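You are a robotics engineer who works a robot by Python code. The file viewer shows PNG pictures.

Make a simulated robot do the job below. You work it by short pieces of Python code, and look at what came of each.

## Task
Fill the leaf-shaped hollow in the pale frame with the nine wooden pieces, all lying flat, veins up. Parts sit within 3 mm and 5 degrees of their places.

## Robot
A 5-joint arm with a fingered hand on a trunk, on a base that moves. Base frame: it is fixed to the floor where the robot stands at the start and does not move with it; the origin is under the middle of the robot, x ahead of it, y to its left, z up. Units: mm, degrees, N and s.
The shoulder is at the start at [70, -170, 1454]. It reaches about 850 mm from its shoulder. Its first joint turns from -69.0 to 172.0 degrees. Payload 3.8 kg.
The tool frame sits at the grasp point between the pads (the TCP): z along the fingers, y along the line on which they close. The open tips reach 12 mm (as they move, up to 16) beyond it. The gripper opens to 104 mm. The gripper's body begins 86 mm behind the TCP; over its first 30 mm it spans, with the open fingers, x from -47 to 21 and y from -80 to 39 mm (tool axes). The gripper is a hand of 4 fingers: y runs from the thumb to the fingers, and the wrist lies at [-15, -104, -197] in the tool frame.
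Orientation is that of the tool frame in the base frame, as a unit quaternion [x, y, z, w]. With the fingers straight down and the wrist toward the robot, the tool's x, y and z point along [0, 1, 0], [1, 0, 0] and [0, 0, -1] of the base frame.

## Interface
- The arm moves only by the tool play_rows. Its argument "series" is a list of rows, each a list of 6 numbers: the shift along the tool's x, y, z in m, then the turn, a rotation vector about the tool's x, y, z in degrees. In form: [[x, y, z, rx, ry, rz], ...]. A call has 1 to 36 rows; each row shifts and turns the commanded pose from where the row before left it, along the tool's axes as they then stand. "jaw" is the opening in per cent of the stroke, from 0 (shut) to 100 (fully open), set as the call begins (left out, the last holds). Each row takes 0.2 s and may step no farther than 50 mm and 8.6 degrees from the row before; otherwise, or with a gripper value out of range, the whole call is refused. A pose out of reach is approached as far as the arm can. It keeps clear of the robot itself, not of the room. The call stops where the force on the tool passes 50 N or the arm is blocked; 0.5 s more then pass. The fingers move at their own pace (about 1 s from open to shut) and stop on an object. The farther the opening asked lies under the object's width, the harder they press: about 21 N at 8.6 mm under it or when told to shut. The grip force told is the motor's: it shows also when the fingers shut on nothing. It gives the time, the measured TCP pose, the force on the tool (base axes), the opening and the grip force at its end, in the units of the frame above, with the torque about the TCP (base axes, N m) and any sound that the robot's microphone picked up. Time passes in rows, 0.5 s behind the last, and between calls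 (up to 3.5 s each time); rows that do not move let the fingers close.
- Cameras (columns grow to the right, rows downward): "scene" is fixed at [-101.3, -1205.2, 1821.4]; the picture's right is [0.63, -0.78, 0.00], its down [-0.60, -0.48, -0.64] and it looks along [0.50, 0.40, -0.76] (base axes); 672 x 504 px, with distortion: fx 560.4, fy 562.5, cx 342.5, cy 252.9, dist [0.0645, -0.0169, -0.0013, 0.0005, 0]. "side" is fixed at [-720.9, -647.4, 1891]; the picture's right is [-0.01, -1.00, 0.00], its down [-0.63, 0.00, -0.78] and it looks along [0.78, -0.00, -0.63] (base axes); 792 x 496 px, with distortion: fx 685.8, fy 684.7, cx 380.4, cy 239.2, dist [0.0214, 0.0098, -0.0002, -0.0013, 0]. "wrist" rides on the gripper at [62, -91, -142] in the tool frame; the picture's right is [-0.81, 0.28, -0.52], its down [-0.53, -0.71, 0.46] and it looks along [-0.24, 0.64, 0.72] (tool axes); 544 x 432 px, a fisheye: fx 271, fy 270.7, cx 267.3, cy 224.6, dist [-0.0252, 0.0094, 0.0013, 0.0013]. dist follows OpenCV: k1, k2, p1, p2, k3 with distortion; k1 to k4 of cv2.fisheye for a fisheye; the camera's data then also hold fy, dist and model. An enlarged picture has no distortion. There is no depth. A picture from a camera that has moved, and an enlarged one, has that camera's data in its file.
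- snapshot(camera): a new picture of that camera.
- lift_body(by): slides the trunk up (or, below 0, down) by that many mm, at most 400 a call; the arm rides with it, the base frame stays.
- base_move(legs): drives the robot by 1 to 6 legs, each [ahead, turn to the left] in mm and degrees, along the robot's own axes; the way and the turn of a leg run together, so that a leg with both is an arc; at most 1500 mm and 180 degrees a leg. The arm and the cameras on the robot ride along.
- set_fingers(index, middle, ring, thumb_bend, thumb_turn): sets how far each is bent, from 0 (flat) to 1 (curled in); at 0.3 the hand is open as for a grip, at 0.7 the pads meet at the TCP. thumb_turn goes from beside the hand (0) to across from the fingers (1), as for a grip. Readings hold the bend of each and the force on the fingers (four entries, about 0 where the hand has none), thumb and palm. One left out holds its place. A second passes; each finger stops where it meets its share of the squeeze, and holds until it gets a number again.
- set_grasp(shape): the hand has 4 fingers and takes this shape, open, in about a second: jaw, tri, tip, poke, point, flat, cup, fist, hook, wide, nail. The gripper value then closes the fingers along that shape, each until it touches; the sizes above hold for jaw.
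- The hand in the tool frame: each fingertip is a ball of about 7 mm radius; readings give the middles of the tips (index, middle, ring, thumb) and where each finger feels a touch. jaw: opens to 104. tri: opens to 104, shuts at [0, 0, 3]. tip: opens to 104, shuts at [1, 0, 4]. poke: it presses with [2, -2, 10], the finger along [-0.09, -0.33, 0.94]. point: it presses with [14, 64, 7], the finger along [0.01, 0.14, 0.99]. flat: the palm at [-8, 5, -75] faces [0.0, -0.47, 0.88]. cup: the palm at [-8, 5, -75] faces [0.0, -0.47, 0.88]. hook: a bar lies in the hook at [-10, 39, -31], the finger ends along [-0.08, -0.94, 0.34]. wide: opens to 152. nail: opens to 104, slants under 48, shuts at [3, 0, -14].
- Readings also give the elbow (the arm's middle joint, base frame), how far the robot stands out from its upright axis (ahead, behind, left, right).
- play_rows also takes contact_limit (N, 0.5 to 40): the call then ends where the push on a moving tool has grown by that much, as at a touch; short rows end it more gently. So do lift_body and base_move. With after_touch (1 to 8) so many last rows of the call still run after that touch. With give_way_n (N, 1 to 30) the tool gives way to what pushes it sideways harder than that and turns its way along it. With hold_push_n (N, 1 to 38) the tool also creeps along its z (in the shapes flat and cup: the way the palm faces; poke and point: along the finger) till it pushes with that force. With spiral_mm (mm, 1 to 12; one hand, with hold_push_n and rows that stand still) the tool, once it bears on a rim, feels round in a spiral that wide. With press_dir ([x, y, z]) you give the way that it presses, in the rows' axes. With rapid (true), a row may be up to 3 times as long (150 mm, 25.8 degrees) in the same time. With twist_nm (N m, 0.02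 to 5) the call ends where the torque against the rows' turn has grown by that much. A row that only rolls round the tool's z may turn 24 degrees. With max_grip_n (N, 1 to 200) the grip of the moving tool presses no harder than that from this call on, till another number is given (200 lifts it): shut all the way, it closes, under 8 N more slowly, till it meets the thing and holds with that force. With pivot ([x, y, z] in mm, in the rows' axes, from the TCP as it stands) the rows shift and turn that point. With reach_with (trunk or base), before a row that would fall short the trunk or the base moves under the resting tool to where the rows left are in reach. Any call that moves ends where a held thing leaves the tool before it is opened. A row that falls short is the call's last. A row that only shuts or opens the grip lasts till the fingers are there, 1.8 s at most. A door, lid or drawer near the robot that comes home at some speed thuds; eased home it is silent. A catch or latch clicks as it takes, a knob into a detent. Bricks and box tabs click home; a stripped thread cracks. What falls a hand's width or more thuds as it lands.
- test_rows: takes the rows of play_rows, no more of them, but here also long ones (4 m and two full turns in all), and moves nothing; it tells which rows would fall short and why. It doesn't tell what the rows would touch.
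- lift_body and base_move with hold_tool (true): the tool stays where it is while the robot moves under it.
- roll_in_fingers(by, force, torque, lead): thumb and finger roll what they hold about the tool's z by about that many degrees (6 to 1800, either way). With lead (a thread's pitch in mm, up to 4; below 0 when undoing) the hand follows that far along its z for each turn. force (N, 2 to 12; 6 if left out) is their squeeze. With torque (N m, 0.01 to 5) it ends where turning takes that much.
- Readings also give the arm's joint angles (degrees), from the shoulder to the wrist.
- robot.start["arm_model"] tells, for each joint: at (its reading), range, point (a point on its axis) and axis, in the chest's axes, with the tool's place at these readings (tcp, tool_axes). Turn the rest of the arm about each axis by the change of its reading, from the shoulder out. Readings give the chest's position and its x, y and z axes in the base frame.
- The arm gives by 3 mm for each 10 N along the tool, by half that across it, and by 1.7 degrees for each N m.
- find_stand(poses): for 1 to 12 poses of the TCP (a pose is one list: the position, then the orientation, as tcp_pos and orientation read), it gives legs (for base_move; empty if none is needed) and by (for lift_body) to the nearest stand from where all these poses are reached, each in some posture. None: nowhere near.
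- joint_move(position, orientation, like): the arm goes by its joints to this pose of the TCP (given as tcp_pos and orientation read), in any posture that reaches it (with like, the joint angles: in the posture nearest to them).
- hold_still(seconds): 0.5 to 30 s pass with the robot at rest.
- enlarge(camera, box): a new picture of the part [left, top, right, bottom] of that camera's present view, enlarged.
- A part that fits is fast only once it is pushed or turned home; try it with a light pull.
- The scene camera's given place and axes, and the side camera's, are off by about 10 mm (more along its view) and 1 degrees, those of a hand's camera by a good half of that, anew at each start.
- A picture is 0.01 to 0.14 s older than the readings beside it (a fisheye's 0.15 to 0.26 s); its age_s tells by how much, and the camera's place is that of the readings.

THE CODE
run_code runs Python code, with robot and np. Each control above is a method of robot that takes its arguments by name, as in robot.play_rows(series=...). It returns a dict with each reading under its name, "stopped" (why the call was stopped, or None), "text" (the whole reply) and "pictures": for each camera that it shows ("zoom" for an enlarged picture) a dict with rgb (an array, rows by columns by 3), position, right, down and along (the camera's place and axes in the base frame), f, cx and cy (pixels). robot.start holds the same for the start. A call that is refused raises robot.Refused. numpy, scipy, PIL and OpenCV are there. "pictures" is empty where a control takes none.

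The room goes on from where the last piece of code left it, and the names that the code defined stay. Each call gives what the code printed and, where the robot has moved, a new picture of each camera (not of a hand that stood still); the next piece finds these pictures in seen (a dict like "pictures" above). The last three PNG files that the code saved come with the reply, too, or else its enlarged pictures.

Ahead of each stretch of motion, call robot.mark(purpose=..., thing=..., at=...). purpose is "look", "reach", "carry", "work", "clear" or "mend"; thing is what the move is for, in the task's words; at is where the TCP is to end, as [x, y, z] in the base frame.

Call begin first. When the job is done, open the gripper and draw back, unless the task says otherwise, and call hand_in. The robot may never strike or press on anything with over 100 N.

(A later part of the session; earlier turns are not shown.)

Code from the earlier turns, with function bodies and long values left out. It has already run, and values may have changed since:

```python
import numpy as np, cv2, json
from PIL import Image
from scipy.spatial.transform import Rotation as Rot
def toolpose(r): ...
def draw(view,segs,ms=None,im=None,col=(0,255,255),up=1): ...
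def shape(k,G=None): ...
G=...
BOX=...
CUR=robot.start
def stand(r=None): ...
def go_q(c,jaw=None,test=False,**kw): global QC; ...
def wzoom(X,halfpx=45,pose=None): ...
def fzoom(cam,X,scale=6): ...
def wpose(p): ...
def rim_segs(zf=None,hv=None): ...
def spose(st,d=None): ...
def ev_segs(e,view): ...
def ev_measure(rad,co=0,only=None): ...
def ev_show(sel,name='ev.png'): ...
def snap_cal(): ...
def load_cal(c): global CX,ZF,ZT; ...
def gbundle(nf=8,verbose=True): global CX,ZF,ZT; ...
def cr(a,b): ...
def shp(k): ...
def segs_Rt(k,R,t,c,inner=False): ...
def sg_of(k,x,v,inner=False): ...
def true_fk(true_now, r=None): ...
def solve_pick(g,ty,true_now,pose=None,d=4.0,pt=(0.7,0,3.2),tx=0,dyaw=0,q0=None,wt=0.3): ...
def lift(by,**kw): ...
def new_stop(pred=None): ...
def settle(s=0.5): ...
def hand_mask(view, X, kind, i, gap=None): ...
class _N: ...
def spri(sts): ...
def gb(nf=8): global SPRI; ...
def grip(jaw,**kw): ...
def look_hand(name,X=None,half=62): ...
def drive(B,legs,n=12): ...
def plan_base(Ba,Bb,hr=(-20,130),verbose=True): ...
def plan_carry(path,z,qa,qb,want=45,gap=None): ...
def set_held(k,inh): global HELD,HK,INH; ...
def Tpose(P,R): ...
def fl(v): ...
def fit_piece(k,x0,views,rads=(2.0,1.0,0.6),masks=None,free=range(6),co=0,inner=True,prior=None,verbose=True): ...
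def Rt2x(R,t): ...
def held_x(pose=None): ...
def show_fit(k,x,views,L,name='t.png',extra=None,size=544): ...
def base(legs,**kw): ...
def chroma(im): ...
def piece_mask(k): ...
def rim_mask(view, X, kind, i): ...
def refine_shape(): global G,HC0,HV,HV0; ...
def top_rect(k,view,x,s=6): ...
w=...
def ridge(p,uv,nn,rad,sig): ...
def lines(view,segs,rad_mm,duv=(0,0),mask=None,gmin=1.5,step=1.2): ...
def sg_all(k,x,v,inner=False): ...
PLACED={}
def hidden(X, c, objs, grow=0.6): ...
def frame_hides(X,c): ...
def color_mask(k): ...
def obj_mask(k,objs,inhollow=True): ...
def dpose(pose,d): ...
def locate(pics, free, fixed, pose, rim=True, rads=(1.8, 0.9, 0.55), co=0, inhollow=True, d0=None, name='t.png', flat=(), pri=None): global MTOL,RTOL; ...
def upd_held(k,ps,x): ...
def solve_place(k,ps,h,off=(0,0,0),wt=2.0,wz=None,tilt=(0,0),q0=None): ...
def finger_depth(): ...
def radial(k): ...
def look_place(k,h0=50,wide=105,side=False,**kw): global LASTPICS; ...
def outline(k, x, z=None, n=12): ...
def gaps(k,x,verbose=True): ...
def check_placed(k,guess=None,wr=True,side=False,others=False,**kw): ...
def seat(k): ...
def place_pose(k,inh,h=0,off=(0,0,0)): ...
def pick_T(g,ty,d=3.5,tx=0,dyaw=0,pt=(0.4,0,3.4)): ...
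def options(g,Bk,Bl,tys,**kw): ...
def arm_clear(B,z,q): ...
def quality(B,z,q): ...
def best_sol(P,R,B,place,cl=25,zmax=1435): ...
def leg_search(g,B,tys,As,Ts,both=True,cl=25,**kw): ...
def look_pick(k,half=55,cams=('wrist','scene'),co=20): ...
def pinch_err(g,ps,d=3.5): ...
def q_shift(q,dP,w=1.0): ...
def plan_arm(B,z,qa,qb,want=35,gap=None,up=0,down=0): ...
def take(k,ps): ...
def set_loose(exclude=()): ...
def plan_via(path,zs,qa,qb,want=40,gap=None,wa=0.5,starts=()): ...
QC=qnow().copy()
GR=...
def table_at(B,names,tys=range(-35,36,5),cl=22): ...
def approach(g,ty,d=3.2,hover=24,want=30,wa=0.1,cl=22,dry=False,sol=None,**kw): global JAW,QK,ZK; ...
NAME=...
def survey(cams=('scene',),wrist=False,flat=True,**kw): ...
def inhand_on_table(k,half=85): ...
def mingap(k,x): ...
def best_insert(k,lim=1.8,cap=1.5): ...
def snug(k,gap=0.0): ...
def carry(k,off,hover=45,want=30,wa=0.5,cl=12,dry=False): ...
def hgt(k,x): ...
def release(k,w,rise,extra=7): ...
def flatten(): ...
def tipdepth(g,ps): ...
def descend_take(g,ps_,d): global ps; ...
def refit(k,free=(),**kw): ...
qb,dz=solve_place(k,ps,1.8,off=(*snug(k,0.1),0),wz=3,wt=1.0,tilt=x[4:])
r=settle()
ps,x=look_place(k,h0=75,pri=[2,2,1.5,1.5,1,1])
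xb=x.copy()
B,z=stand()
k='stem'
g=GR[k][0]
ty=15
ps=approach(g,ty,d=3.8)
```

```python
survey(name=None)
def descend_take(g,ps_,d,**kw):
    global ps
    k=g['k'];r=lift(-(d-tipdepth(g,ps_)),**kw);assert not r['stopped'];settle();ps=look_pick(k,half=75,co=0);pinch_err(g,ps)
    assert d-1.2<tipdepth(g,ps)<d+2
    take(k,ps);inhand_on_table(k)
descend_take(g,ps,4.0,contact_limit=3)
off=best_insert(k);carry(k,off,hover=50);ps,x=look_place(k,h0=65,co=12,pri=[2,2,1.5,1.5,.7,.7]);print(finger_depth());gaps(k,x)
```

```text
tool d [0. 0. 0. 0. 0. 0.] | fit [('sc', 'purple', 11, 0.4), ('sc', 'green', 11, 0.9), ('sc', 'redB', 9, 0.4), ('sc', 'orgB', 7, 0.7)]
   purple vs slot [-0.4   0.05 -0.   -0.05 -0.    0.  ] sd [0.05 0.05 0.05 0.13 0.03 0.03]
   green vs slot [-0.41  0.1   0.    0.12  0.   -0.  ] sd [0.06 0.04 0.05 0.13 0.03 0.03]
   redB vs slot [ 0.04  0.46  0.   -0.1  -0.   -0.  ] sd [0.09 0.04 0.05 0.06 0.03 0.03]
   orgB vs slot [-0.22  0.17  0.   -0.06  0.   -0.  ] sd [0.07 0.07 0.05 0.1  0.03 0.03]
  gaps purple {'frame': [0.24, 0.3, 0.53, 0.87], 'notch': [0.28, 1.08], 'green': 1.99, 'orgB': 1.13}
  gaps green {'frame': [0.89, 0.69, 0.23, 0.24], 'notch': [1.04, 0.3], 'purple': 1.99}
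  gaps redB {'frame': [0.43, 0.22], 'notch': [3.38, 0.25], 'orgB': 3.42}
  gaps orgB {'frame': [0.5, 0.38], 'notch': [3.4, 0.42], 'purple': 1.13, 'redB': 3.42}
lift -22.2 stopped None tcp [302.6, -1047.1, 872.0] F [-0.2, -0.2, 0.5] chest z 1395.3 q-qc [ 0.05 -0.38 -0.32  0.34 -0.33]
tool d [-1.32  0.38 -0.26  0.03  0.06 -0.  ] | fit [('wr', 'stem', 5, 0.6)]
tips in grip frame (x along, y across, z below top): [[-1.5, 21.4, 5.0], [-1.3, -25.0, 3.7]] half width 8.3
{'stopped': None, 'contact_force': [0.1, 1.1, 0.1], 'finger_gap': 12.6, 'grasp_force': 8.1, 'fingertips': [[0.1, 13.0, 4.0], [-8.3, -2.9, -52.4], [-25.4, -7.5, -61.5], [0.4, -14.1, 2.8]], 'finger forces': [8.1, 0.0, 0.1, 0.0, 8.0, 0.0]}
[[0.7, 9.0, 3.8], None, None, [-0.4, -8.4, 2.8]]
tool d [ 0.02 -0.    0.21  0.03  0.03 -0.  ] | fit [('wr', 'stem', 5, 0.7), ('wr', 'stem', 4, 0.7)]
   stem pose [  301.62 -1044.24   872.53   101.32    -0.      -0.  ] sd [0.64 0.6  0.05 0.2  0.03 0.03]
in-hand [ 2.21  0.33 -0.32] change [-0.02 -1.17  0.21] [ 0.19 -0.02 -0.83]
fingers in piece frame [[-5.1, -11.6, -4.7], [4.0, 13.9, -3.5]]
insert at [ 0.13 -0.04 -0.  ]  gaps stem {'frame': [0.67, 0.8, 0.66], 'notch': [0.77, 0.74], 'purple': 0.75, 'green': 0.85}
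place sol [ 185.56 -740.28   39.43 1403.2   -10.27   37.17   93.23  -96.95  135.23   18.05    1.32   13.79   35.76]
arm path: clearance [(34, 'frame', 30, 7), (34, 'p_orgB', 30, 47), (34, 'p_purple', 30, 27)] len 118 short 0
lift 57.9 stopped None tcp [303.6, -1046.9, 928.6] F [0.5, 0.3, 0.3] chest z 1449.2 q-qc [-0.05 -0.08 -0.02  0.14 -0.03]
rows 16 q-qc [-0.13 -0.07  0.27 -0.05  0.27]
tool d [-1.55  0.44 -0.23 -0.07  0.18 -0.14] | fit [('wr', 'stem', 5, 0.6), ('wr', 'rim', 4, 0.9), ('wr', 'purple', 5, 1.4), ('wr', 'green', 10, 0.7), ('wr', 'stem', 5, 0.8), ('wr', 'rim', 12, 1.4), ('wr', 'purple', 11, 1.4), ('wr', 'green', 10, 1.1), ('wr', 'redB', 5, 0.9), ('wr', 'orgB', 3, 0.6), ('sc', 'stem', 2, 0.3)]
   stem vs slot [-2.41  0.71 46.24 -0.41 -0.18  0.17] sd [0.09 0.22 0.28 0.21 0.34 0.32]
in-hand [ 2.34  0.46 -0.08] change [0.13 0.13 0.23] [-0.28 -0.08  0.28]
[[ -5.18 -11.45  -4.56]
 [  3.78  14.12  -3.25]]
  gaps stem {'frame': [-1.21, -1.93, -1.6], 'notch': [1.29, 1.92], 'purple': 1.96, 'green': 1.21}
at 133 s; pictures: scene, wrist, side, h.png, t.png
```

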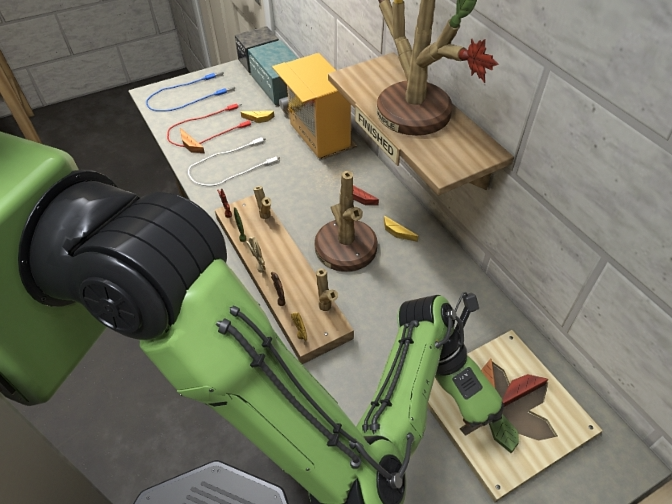

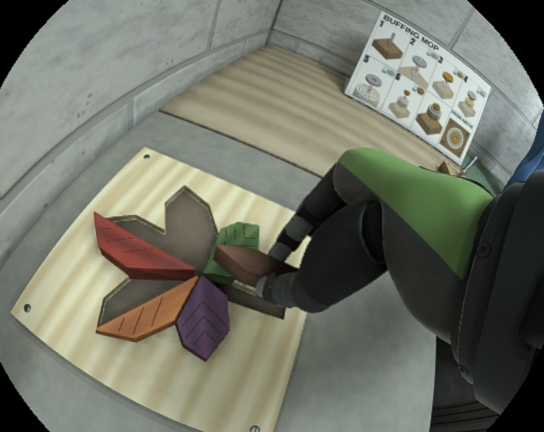

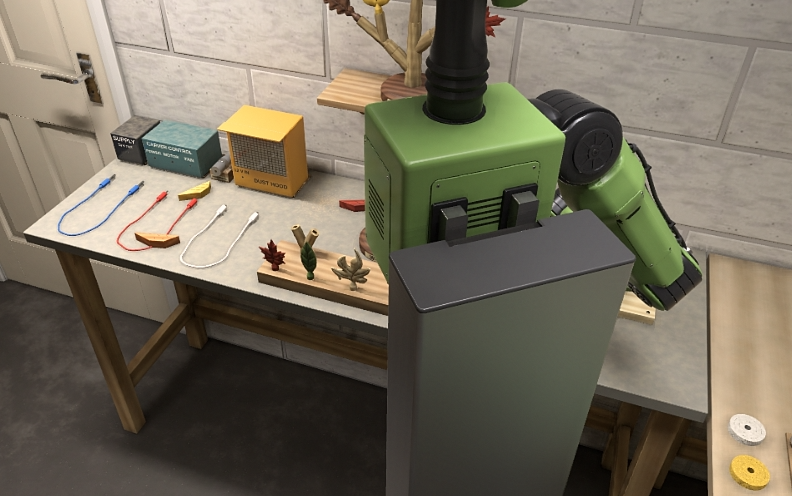

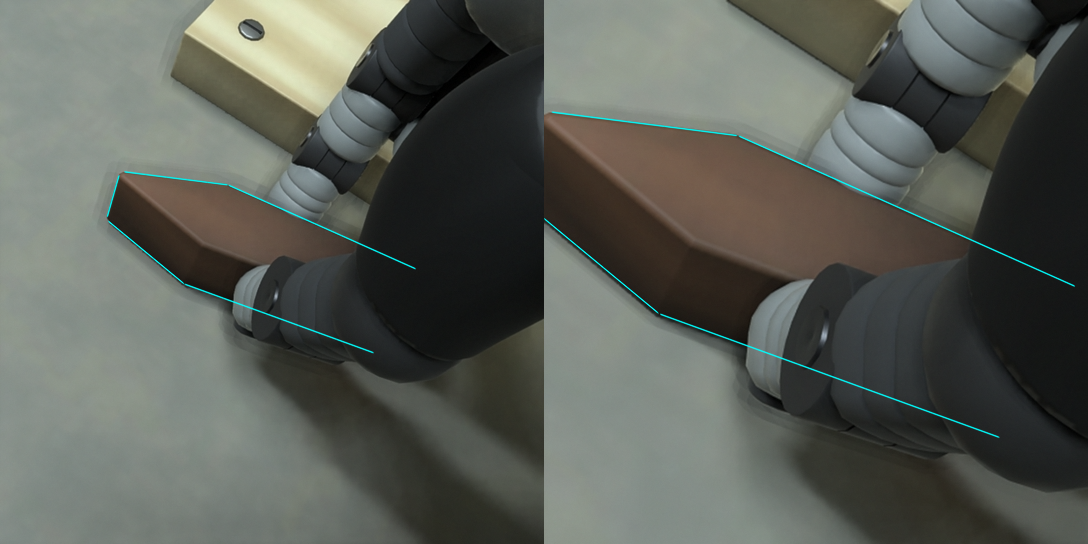

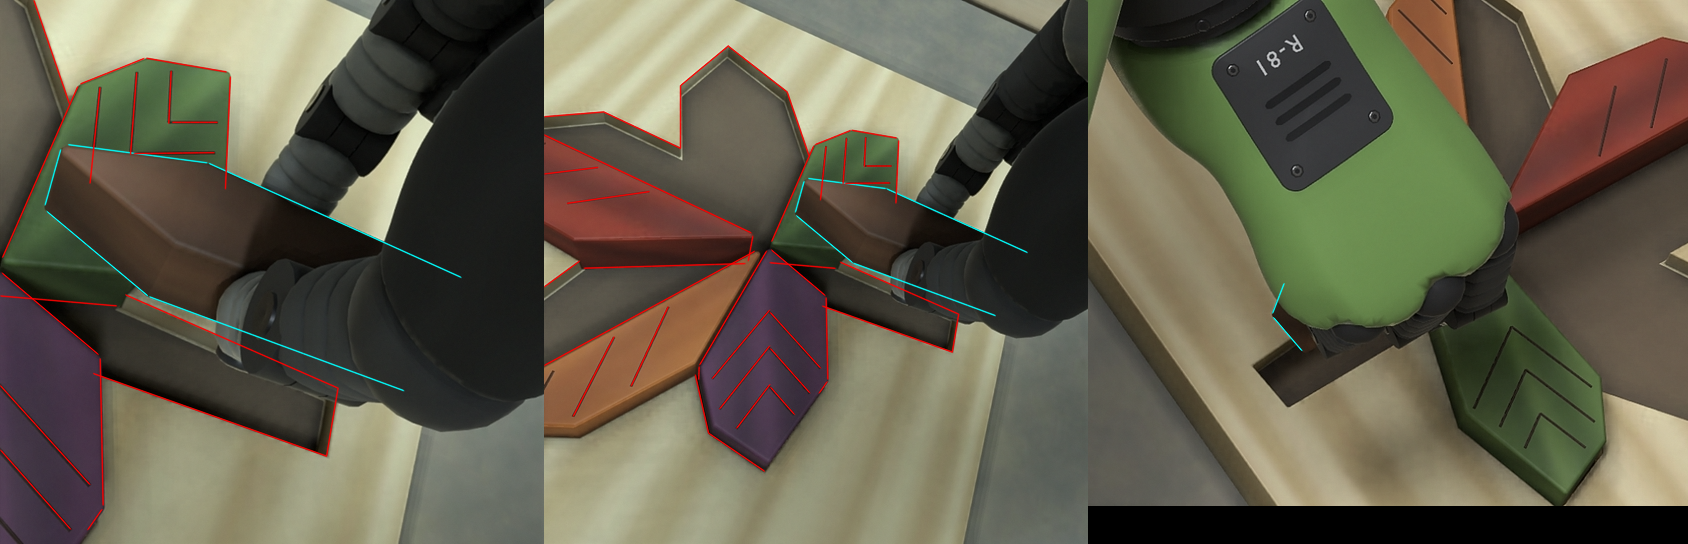

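```python
BOX['buffer']=([-200,-1900,850],[700,-1330,1300])
PRI=[1.5,1.5,1.0,1.5,.6,.6]
lift(21-hgt(k,x));settle();ps,x=look_place(k,h0=65,pri=PRI,name=None)
qb,dz=solve_place(k,ps,hgt(k,x)-0.5,off=off,wz=0.3,wt=1.0,tilt=x[4:]*0.7);go_q([QC,qb]);settle();ps,x=look_place(k,h0=65,pri=PRI);gaps(k,x)
```

```text
lift -25.2 stopped None tcp [364.1, -1137.1, 905.9] F [0.5, -0.2, 0.4] chest z 1428.7 q-qc [-0.13 -0.17 -0.23  0.55  0.17]
tool d [-2.28  0.34 -0.27 -0.18  0.12 -0.03] | fit [('wr', 'stem', 5, 0.7), ('wr', 'rim', 2, 1.0), ('wr', 'purple', 6, 1.5), ('wr', 'green', 11, 0.6), ('wr', 'stem', 5, 1.1), ('wr', 'rim', 9, 1.9), ('wr', 'purple', 11, 1.3), ('wr', 'green', 11, 1.0), ('wr', 'redB', 5, 0.7), ('wr', 'orgB', 3, 0.6), ('sc', 'stem', 1, 0.5)]
   stem vs slot [-2.64  0.38 20.41 -0.11  0.69 -0.18] sd [0.1  0.25 0.34 0.21 0.33 0.32]
in-hand [2.15 1.03 0.58] change [-0.19  0.57  0.66] [ 0.73  0.12 -0.08]
place: dq [ 0.51 -0.04 -0.58  0.21 -0.43] dz -0.2 left [-0.   -0.    0.   -0.    0.28  0.01] h after rows 20.2
rows 2 q-qc [-0.34 -0.23 -0.04  0.44  0.41]
tool d [-1.59  0.1   0.3  -0.16  0.13 -0.03] | fit [('wr', 'stem', 5, 0.8), ('wr', 'rim', 2, 0.9), ('wr', 'purple', 9, 1.2), ('wr', 'green', 11, 0.7), ('wr', 'stem', 5, 1.1), ('wr', 'rim', 9, 1.8), ('wr', 'purple', 11, 1.2), ('wr', 'green', 11, 1.0), ('wr', 'redB', 5, 0.7), ('wr', 'orgB', 3, 0.6), ('sc', 'stem', 2, 0.4)]
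   stem vs slot [-1.07  0.08 20.62 -0.29  0.82 -0.03] sd [0.09 0.22 0.29 0.21 0.34 0.31]
in-hand [2.25 0.87 0.36] change [ 0.1  -0.16 -0.22] [ 0.01 -0.17  0.19]
  gaps stem {'frame': [0.23, -0.49, -0.18], 'notch': [1.12, 1.2], 'purple': 1.24, 'green': 1.08}
at 135 s; pictures: scene, wrist, side, t.png
```

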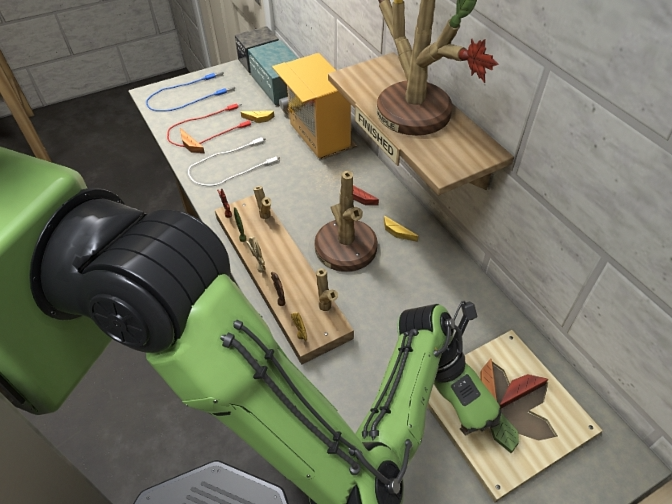

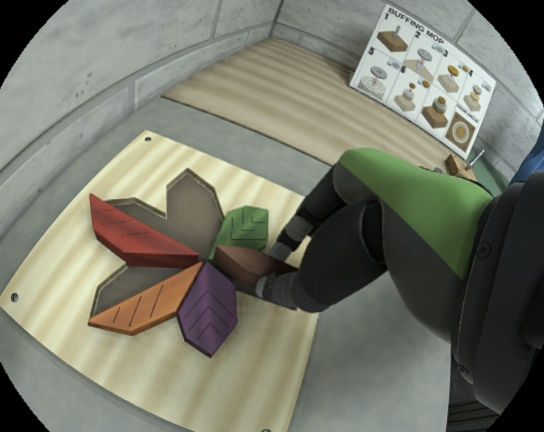

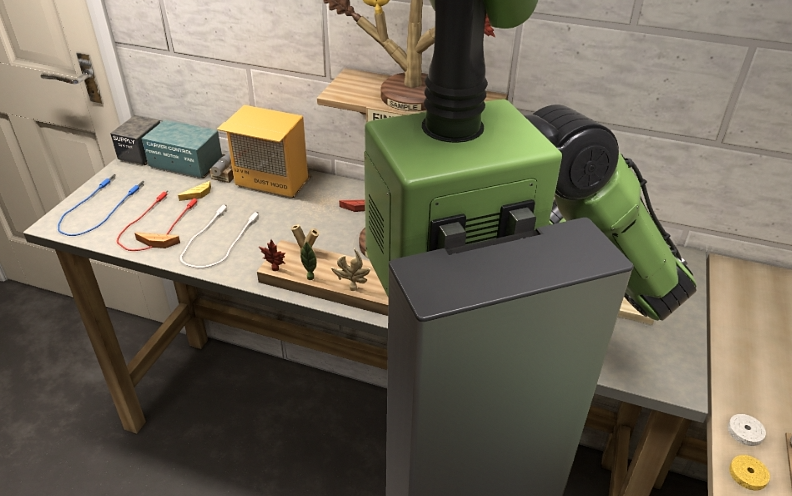

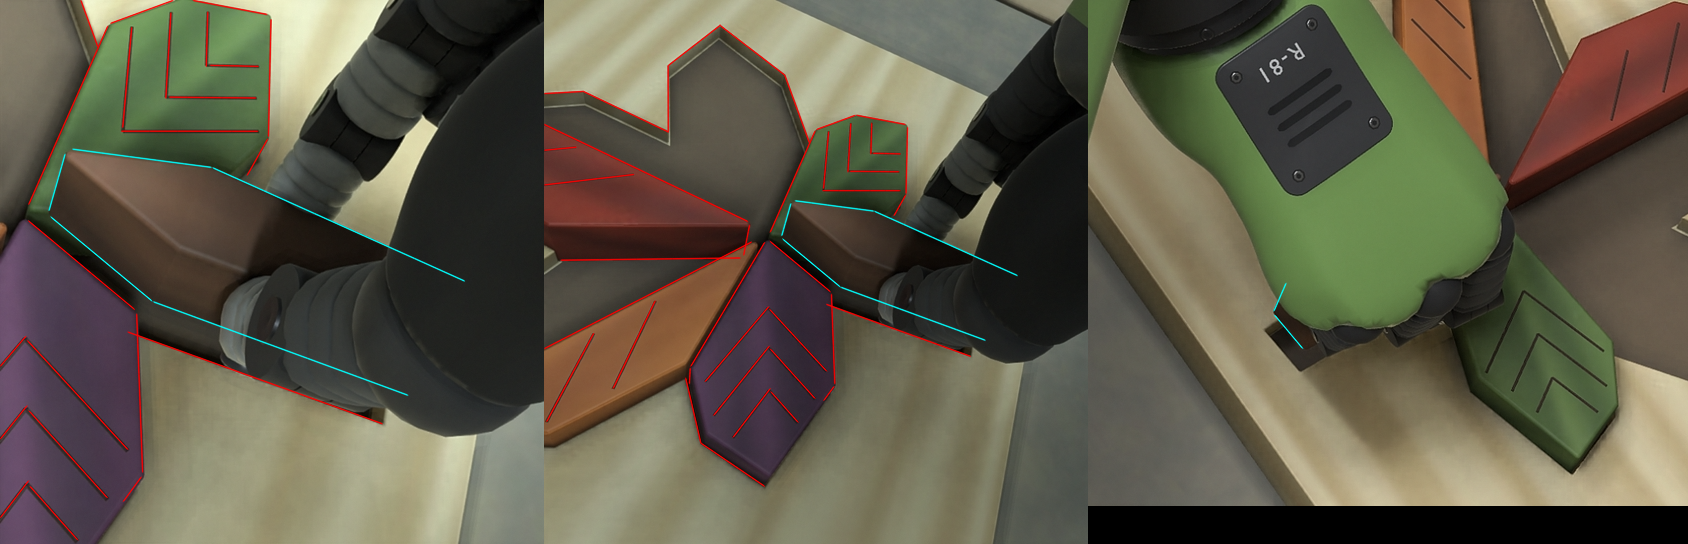

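```python
qb,dz=solve_place(k,ps,10.0,off=(0.45,-0.1,0),wz=5,wt=1.0);go_q([QC,qb],nmin=3);r=settle();print(r.get('mean force'));ps,x=look_place(k,h0=65,pri=PRI);gaps(k,x)
```

```text
place: dq [ 0.54 -0.7  -2.27  2.17 -0.6 ] dz -0.0 left [-0.   -0.    0.   -0.    1.62  0.12] h after rows 10.0
rows 3 q-qc [ 0.02 -0.23 -0.47  0.57 -0.1 ]
[-0.27, -0.2, -0.41]
tool d [-2.19  1.7   0.74  0.12 -0.09  0.13] | fit [('wr', 'stem', 4, 0.9), ('wr', 'rim', 1, 2.8), ('wr', 'purple', 8, 3.0), ('wr', 'green', 9, 1.1), ('wr', 'redB', 1, 2.3), ('wr', 'stem', 4, 1.2), ('wr', 'rim', 8, 2.3), ('wr', 'purple', 10, 3.4), ('wr', 'green', 11, 1.0), ('wr', 'redB', 5, 1.5), ('wr', 'orgB', 3, 1.8), ('sc', 'stem', 2, 0.3)]
   stem vs slot [ 0.93 -0.52 10.05  0.88  2.19 -0.63] sd [0.1  0.21 0.27 0.26 0.39 0.4 ]
in-hand [ 2.39  1.1  -0.36] change [ 0.14  0.23 -0.72] [ 0.75  0.7  -0.41]
  gaps stem {'frame': [0.89, 1.09, -0.18], 'notch': [1.64, -0.24], 'purple': -0.77, 'green': 1.49}
at 137 s; pictures: scene, wrist, side, t.png
```

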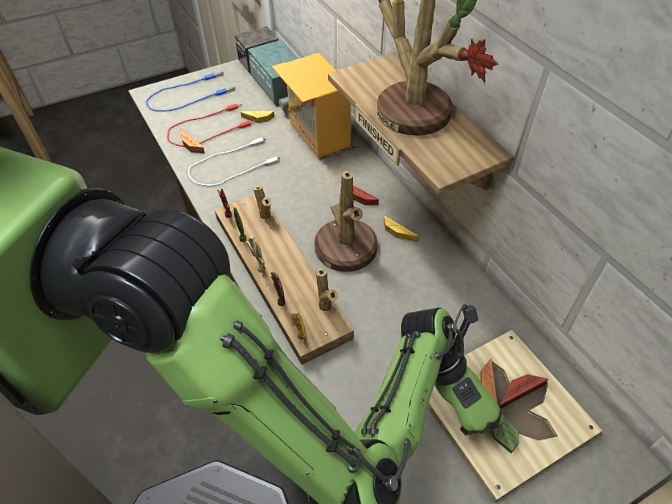

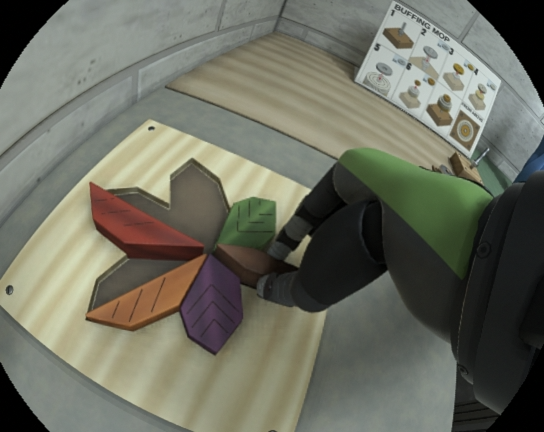

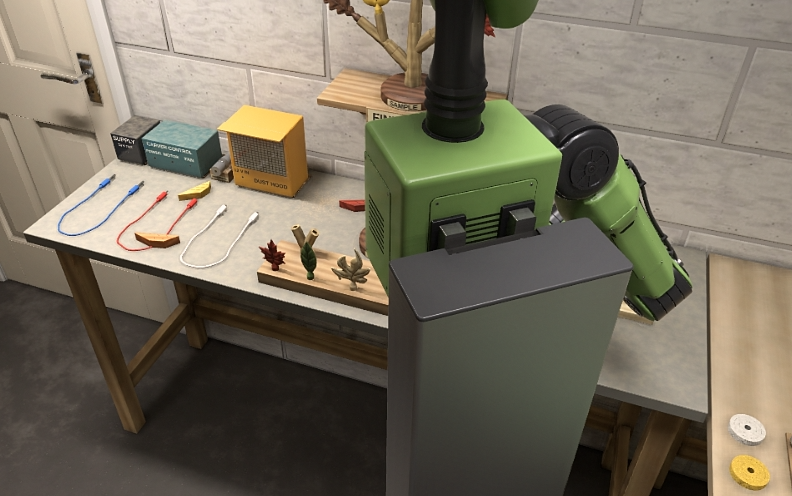

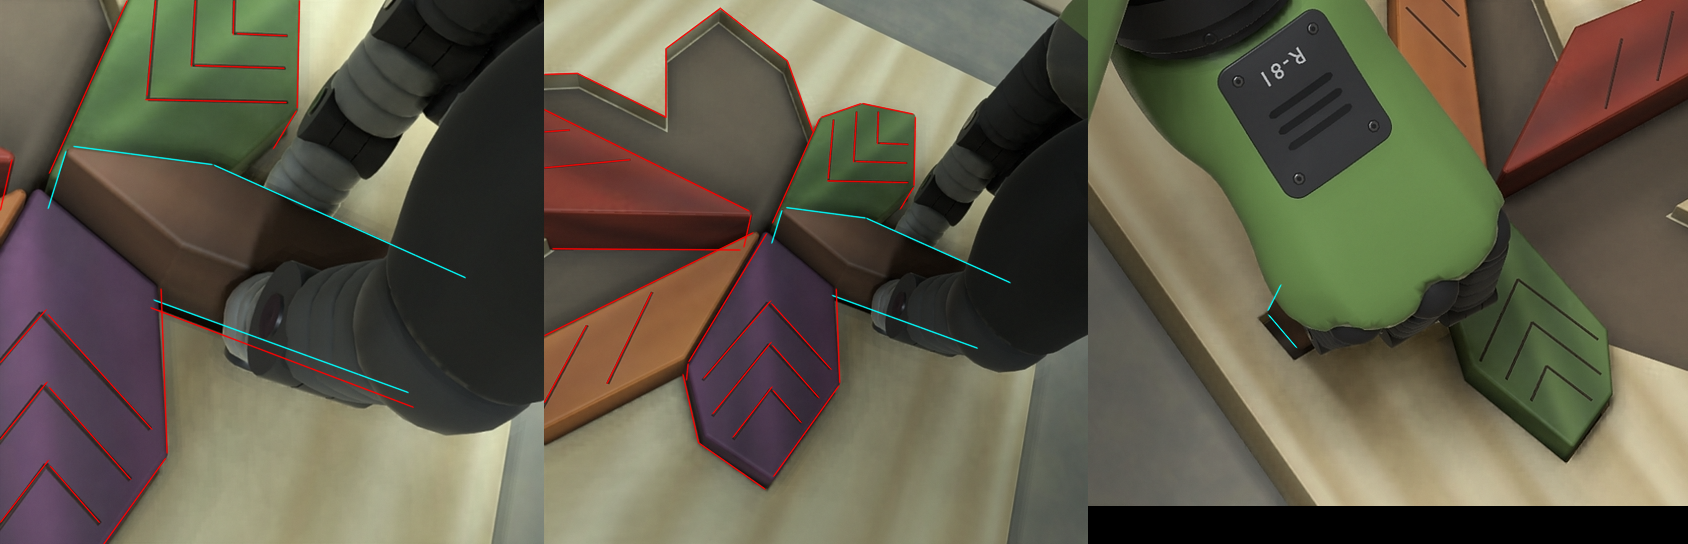

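```python
ps,x=refit(k,free=['purple','orgB','green'],pri=PRI,name=None);gaps('purple',PLACED['purple'])
O=outline(k,x);print('bottom centre offset',O.mean(0)-outline(k,seat(k)).mean(0))
```

```text
tool d [-1.84  1.92  0.62 -0.09  0.11 -0.07] | fit [('wr', 'stem', 4, 0.8), ('wr', 'purple', 3, 0.5), ('wr', 'green', 9, 0.6), ('wr', 'redB', 1, 0.8), ('wr', 'stem', 3, 1.3), ('wr', 'purple', 3, 0.4), ('wr', 'orgB', 3, 0.2), ('wr', 'green', 11, 1.0), ('wr', 'rim', 7, 1.6), ('wr', 'redB', 5, 0.6), ('sc', 'stem', 1, 0.2), ('sc', 'orgB', 2, 0.4), ('sc', 'green', 9, 0.5)]
   stem vs slot [ 1.08 -0.38  9.8   1.09  2.02 -1.15] sd [0.1  0.26 0.34 0.3  0.44 0.43]
   purple vs slot [-1.18  2.07  0.    1.4  -0.    0.  ] sd [2.81 2.64 0.05 0.19 0.03 0.03]
   orgB vs slot [-0.08  0.04 -0.    0.16  0.   -0.  ] sd [0.07 0.11 0.05 0.11 0.03 0.03]
   green vs slot [-0.37  0.11 -0.06  0.06  0.01 -0.  ] sd [0.04 0.04 0.04 0.07 0.03 0.03]
in-hand [ 2.2   1.24 -0.28] change [-0.18  0.14  0.08] [ 0.38  0.66 -0.32]
  gaps stem {'frame': [0.97, 1.17, -0.39], 'notch': [1.88, -0.47], 'purple': 0.44, 'green': 1.6}
  gaps purple {'frame': [-1.23, -2.11, -1.91, -0.5], 'notch': [1.12, 2.63], 'orgB': 2.23}
bottom centre offset [1.53 0.43]
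at 137 s; pictures: none, as the robot has not moved
```

```python
PLACED['purple']=seat('purple')+[-0.4,0.05,0,-0.05,0,0]
pics=[('wrist',wzoom(PLACED['purple'][:3],55)),('wrist',wzoom(x[:3]-[0,0,10],45)),LASTPICS[1]]
p2,ob=locate(pics,{k:x,'purple':PLACED['purple']},{a:b for a,b in PLACED.items() if a!='purple'},toolpose(CUR),pri=[1,1,.6,1,.8,.8],d0=np.array([-1.84,1.92,.62,-.09,.11,-.07]),rads=(1.2,.8,.55))
```

```text
tool d [-1.84  1.93  0.7  -0.06  0.11 -0.07] | fit [('wr', 'stem', 3, 0.1), ('wr', 'purple', 12, 0.9), ('wr', 'rim', 2, 0.4), ('wr', 'redB', 2, 0.9), ('wr', 'orgB', 2, 1.2), ('wr', 'stem', 3, 0.7), ('wr', 'purple', 3, 0.6), ('wr', 'rim', 1, 2.1), ('wr', 'green', 2, 0.7), ('wr', 'stem', 4, 1.2), ('wr', 'purple', 12, 0.8), ('wr', 'rim', 7, 1.7), ('wr', 'green', 11, 0.9), ('wr', 'redB', 5, 0.6), ('wr', 'orgB', 3, 0.2)]
   stem vs slot [ 1.07 -0.35  9.91  1.23  2.08 -1.37] sd [0.17 0.32 0.46 0.36 0.45 0.54]
   purple vs slot [0.56 0.72 0.9  0.93 0.43 0.55] sd [0.05 0.1  0.23 0.07 0.22 0.36]
at 137 s; pictures: t.png
```

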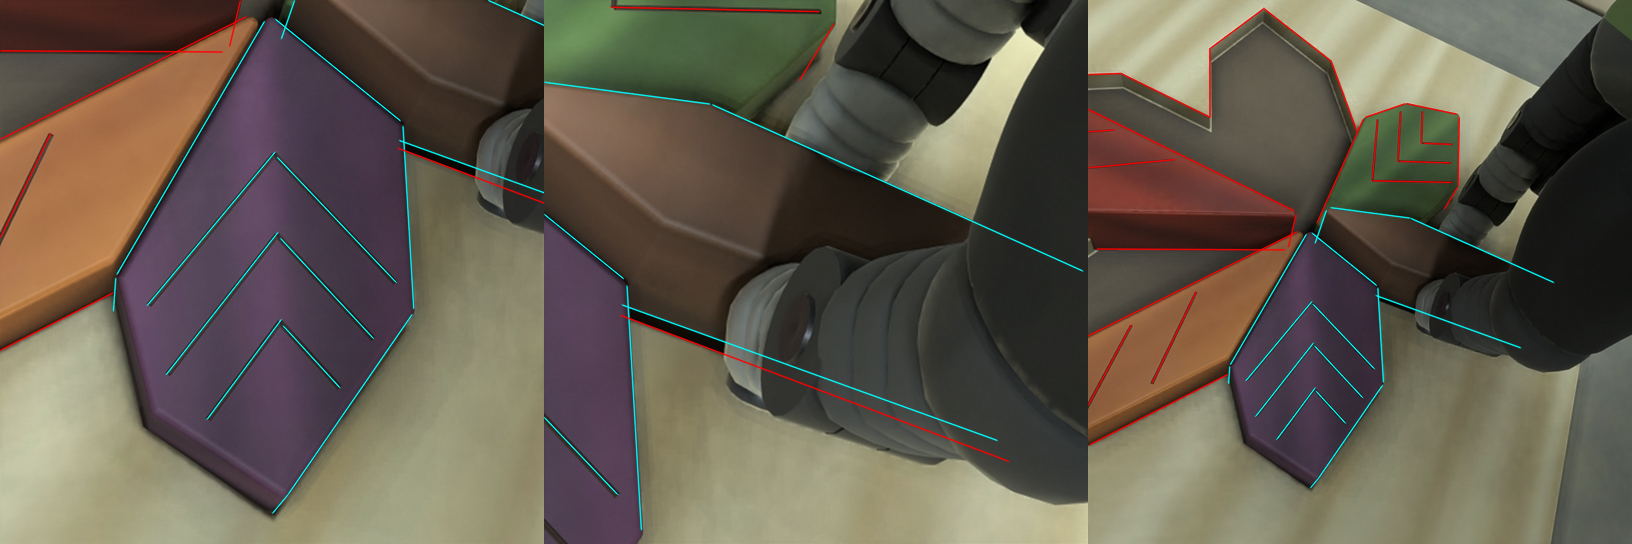

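```python
import inspect
print(k,w,x-seat(k),hgt(k,x));gaps(k,x)
print({a:np.round(b-seat(a),2) for a,b in PLACED.items()})
print(best_insert(k))
for wt in (2.,5.):
  for wz in (None,3.):
    q,dz=solve_place(k,ps,hgt(k,x),off=(0.3,-0.3,0),wt=wt,wz=wz)
```

```text
stem [] [ 1.08 -0.38  9.8   1.09  2.02 -1.15] 9.802306763644651
  gaps stem {'frame': [0.97, 1.17, -0.39], 'notch': [1.88, -0.47], 'purple': -1.17, 'green': 1.6}
{'purple': array([-0.4 ,  0.05,  0.  , -0.05,  0.  ,  0.  ]), 'green': array([-0.37,  0.11, -0.06,  0.06,  0.01, -0.  ]), 'redB': array([ 0.04,  0.46,  0.  , -0.1 , -0.  , -0.  ]), 'orgB': array([-0.08,  0.04, -0.  ,  0.16,  0.  , -0.  ])}
insert at [ 0.03 -0.01  0.  ]  gaps stem {'frame': [0.66, 0.69, 0.66], 'notch': [0.79, 0.78], 'purple': 0.8, 'green': 0.89}
[ 0.03 -0.01  0.  ]
place: dq [ 0.5   1.31  3.79 -6.34 -0.28] dz -25.4 left [-0.   -0.    0.    0.    0.08 -0.  ] h after rows 35.2
place: dq [ 1.15 -0.37 -0.93 -1.6  -0.59] dz -0.1 left [-0.   -0.01  0.01 -0.    1.87  0.08] h after rows 9.9
place: dq [ 0.49  1.37  3.95 -6.51 -0.28] dz -26.3 left [-0.   -0.    0.    0.    0.01 -0.  ] h after rows 36.1
place: dq [ 1.15 -0.35 -0.88 -1.68 -0.58] dz -0.4 left [-0.02 -0.04  0.03 -0.02  1.84  0.09] h after rows 10.2
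at 137 s; pictures: none, as the robot has not moved
```

```python
ps,x=refit(k,free=['purple'],pri=PRI)
robot.mark(purpose='carry',thing=NAME[k],at=fl(place_pose(k,INH,0)[0]))
q,dz=solve_place(k,ps,hgt(k,x)-0.3,off=(-0.25,-0.5,0),wt=2,wz=3.)
go_q([QC,q],nmin=3);settle()
ps,x=look_place(k,pri=PRI);ps,x=refit(k,free=['purple'],pri=PRI);print(CUR['contact_force'])
```

```text
tool d [-1.84  1.85  0.36 -0.21  0.12 -0.09] | fit [('wr', 'stem', 4, 2.2), ('wr', 'purple', 9, 1.0), ('wr', 'green', 9, 0.5), ('wr', 'redB', 1, 0.8), ('wr', 'stem', 4, 2.6), ('wr', 'purple', 10, 0.9), ('wr', 'rim', 7, 1.2), ('wr', 'green', 11, 1.1), ('wr', 'redB', 5, 0.6), ('wr', 'orgB', 3, 0.5), ('sc', 'stem', 1, 2.7)]
   stem vs slot [ 1.11  0.78 11.57  1.51  4.08 -2.44] sd [0.12 0.32 0.46 0.31 0.46 0.43]
   purple vs slot [0.49 0.46 0.03 1.02 0.   0.  ] sd [0.05 0.06 0.05 0.08 0.03 0.03]
in-hand [ 2.33  0.04 -2.32] change [ 0.13 -1.2  -2.04] [2.51 0.54 0.18]
  gaps stem {'frame': [2.78, -0.48, -2.47], 'notch': [4.03, -2.58], 'purple': -2.0, 'orgB': 3.1}
place: dq [ 2.03 -0.52 -1.89 -2.63 -1.63] dz -0.1 left [-0.01 -0.01  0.01 -0.01  3.71  0.06] h after rows 11.4
rows 3 q-qc [ 0.09 -0.32 -0.58  0.7  -0.06]
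tool d [-2.14  0.78 -1.32 -0.23 -0.08 -0.06] | fit [('wr', 'stem', 3, 2.5), ('wr', 'purple', 3, 0.8), ('wr', 'green', 6, 0.6), ('wr', 'stem', 4, 2.4), ('wr', 'rim', 6, 1.5), ('wr', 'purple', 11, 0.8), ('wr', 'green', 11, 1.2), ('wr', 'redB', 4, 0.5), ('wr', 'orgB', 3, 0.6)]
   stem vs slot [ 1.84  3.44 17.23  0.14  6.19 -0.64] sd [0.19 0.38 0.55 0.39 0.48 0.5 ]
in-hand [ 3.69 -3.75 -8.3 ] change [ 1.36 -3.8  -5.98] [ 2.35 -0.38  0.35]
tool d [-2.1   0.88 -1.21 -0.23 -0.08 -0.07] | fit [('wr', 'stem', 3, 1.4), ('wr', 'purple', 3, 0.9), ('wr', 'green', 6, 0.6), ('wr', 'stem', 3, 1.6), ('wr', 'purple', 11, 0.8), ('wr', 'rim', 6, 1.3), ('wr', 'green', 11, 1.2), ('wr', 'redB', 4, 0.5), ('wr', 'orgB', 3, 0.7)]
   stem vs slot [ 3.54  3.8  18.48  0.78  5.91 -0.78] sd [0.39 0.38 0.54 0.46 0.52 0.56]
   purple vs slot [0.53 0.56 0.05 1.01 0.01 0.01] sd [0.05 0.06 0.05 0.09 0.03 0.03]
in-hand [ 5.37 -4.57 -9.1 ] change [ 1.67 -0.82 -0.81] [-0.05  0.3  -0.66]
  gaps stem {'frame': [3.53, -4.92, -6.27], 'notch': [7.97, -6.44], 'purple': -5.57, 'orgB': 2.71}
[-0.6, -0.3, -0.4]
at 138 s; pictures: scene, wrist, side, t.png
```

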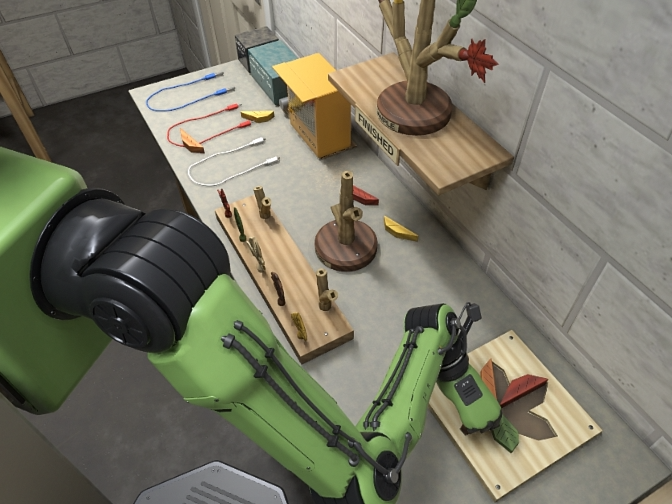

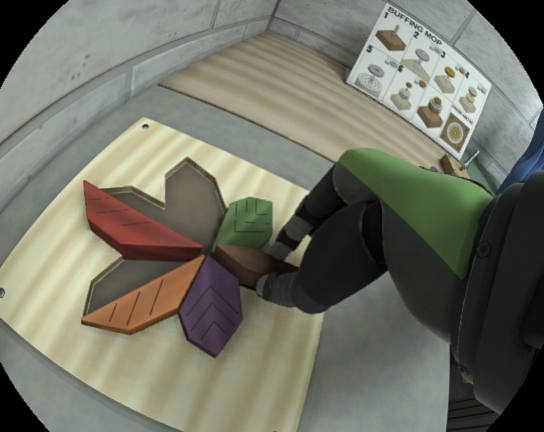

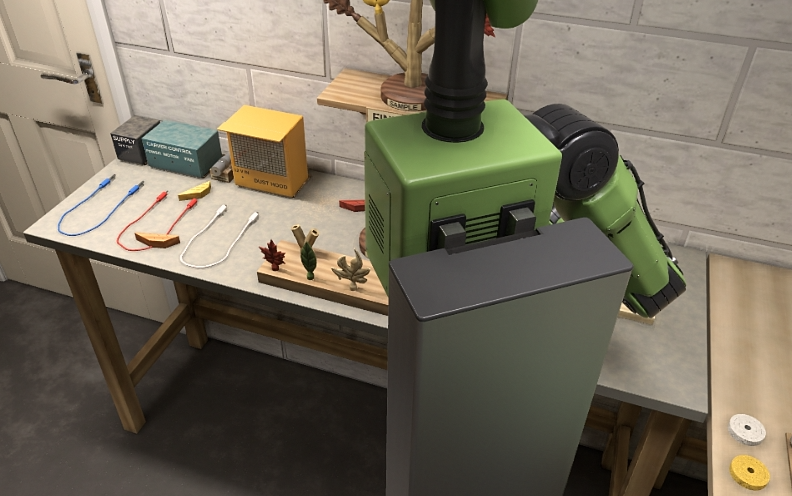

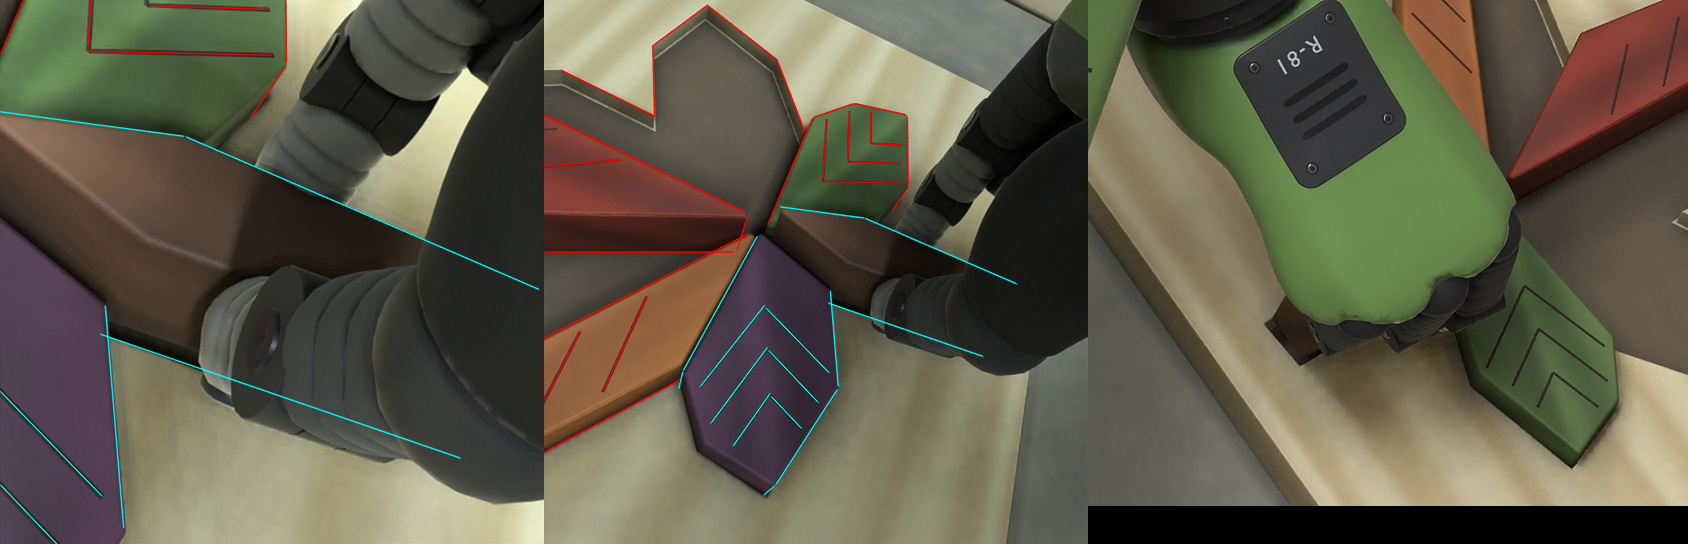

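```python
R_=INH[1]
for rv in ([-0.05,0.3,-0.66],[2.35,-0.38,0.35],[2.51,0.54,0.18]):
    R_=Rot.from_rotvec(-np.radians(rv)).as_matrix()@R_
INH0=(np.array([2.20,1.24,-0.28]),R_);set_held(k,INH0)
x=held_x(ps);print(x-seat(k),PRI);gaps(k,x)
print(shape(k))
```

```text
[ 0.3  -1.25  9.22 -0.44  1.7   1.21] [1.5, 1.5, 1.0, 1.5, 0.6, 0.6]
  gaps stem {'frame': [-0.08, 0.5, 0.98], 'notch': [0.11, 1.47], 'purple': 2.45, 'green': 0.02}
[[ 40.87 -14.22]
 [ 12.98 -13.78]
 [-33.83   4.06]
 [-30.06  17.65]
 [ 18.96   2.92]]
at 138 s; pictures: none, as the robot has not moved
```

```python
def over(k,x,ps,pics,name='o.png',up=1,rim=True,others=()):
    ims=[]
    for cam,p in pics:
        v=(cam,p,ps);raw=cv2.resize(p['rgb'],None,fx=up,fy=up,interpolation=cv2.INTER_CUBIC)
        g_=np.uint8(255*(raw/255.)**0.6);im=draw(v,sg_all(k,x,v,True),im=g_.copy(),up=up)
        if rim and cam=='wrist': im=draw(v,rim_segs(),im=im,col=(255,0,0),up=up)
        for o in others: im=draw(v,sg_all(o,PLACED[o],v,True),im=im,col=(255,255,0),up=up)
        ims.append(np.vstack([g_,im]))
    H=max(i.shape[0] for i in ims);Image.fromarray(np.hstack([np.pad(i,((0,H-i.shape[0]),(0,0),(0,0))) for i in ims])).save(name)
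pics=[('wrist',wzoom(x[:3]+[15,-6,-8],50)),('scene',fzoom('scene',x[:3]-[10,0,8]))]
over(k,x,ps,pics,up=1.5 if False else 1)
print([p['rgb'].shape for c,p in pics])
```

```text
[(544, 544, 3), (506, 672, 3)]
at 138 s; pictures: o.png
```

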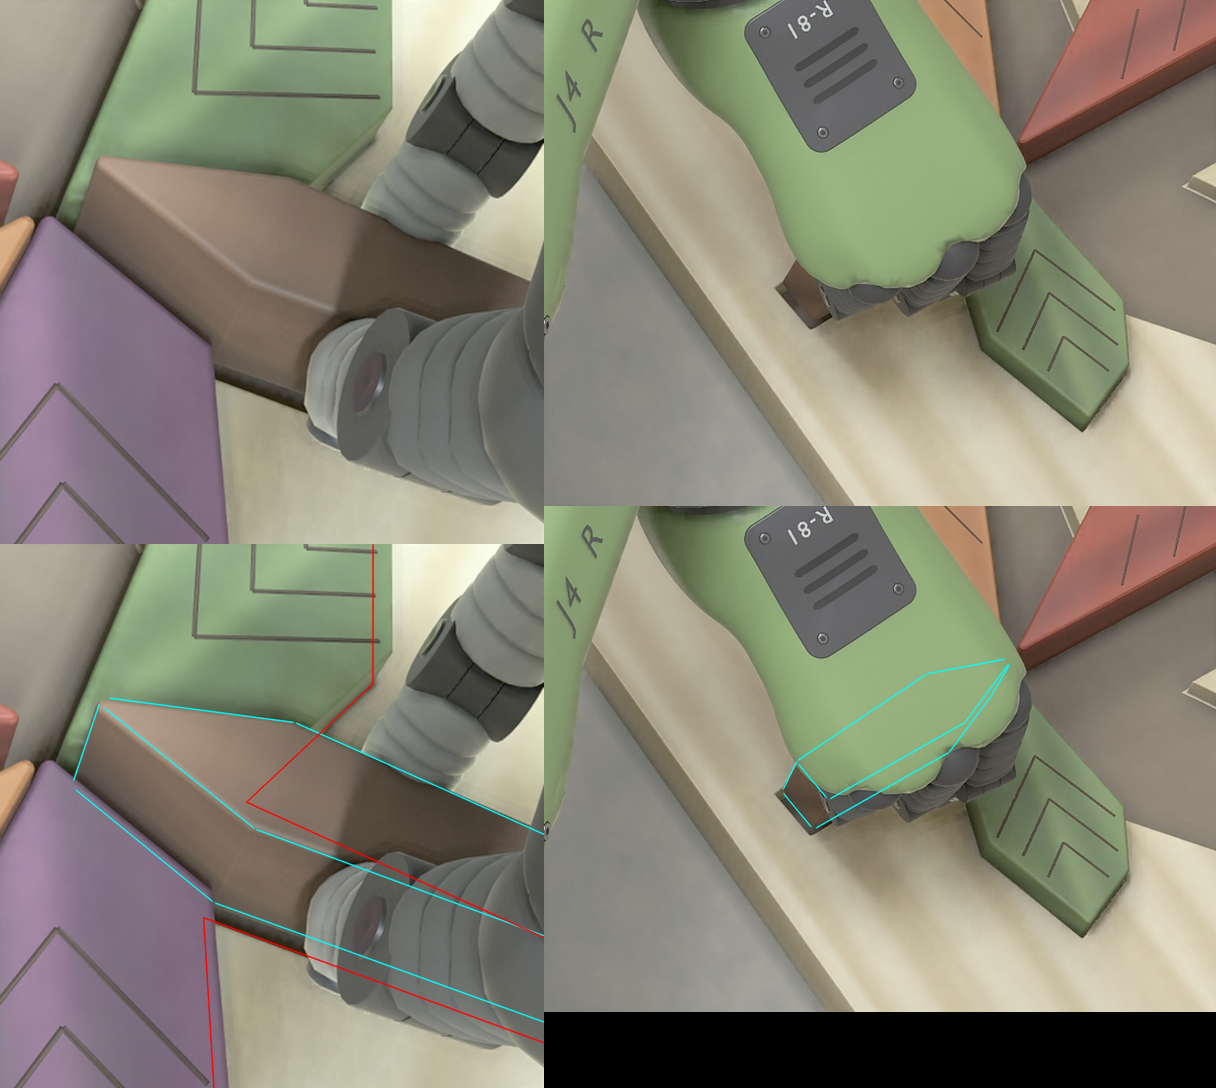

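```python
q,dz=solve_place(k,ps,4.5,off=(-0.1,-0.35,-0.1),wt=1,wz=5.)
f=true_fk(ps);P,R=f(q,0);xp=held_x((P,R));print(xp-seat(k));gaps(k,xp);print(finger_depth())
r=go_q([QC,q],nmin=4,contact_limit=2.5);print(r['stopped'],r['contact_force']);settle()
def look_fix(k,h0=50,name='o.png',off=(0,0,-8),side=False):
    # tool pose from rim and seated pieces only; in-hand pose kept
    global LASTPICS
    pose=toolpose(CUR);x=held_x();pics=[('wrist',wzoom(x[:3]+off,h0)),('wrist',wzoom((np.r_[G[:2],ZF]+x[:3])/2,105)),('scene',fzoom('scene',x[:3]+off))]
    if side: pics.append(('side',fzoom('side',x[:3]+off)))
    LASTPICS=pics
    ps,ob=locate(pics,{k:x},PLACED,pose,pri=[.5,.5,.3,.5,.3,.3],name=None);x2=held_x(ps);print('with kept in-hand pose',x2-seat(k));gaps(k,x2)
    over(k,x2,ps,[pics[0]]+pics[2:],name=name);return ps,x2
ps,x=look_fix(k,off=(15,-6,-8));print(CUR['contact_force'])
```

```text
place: dq [-0.76 -0.15  0.    1.76  0.87] dz -0.0 left [-0.   -0.    0.   -0.    2.13  0.13] h after rows 4.5
[-0.1  -0.35  4.51 -0.1   2.13  0.13]
  gaps stem {'frame': [1.02, 0.38, 0.2], 'notch': [1.26, 0.53], 'purple': 1.52, 'green': 1.31}
[[ -4.72 -11.12  -4.13]
 [  4.24  14.14  -4.41]]
rows 4 q-qc [-0.25 -0.16 -0.38  0.74  0.06]
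None [0.5, -0.6, 1.2]
tool d [-1.67  0.54 -1.12 -0.04 -0.23 -0.13] | fit [('wr', 'stem', 3, 0.9), ('wr', 'purple', 7, 1.1), ('wr', 'green', 7, 1.0), ('wr', 'redB', 1, 0.9), ('wr', 'stem', 3, 0.8), ('wr', 'rim', 6, 2.2), ('wr', 'purple', 12, 1.0), ('wr', 'green', 11, 1.5), ('wr', 'redB', 4, 0.7), ('wr', 'orgB', 3, 0.8)]
   stem vs slot [-0.2  -0.59  5.36  1.32  2.24  0.55] sd [0.1  0.18 0.28 0.2  0.29 0.27]
with kept in-hand pose [-0.87 -0.88  4.43  0.05  2.08 -0.13]
  gaps stem {'frame': [0.26, -0.11, 0.13], 'notch': [0.73, 1.35], 'purple': 2.33, 'green': 0.85}
[0.9, -0.4, 1.7]
at 140 s; pictures: scene, wrist, side, o.png
```

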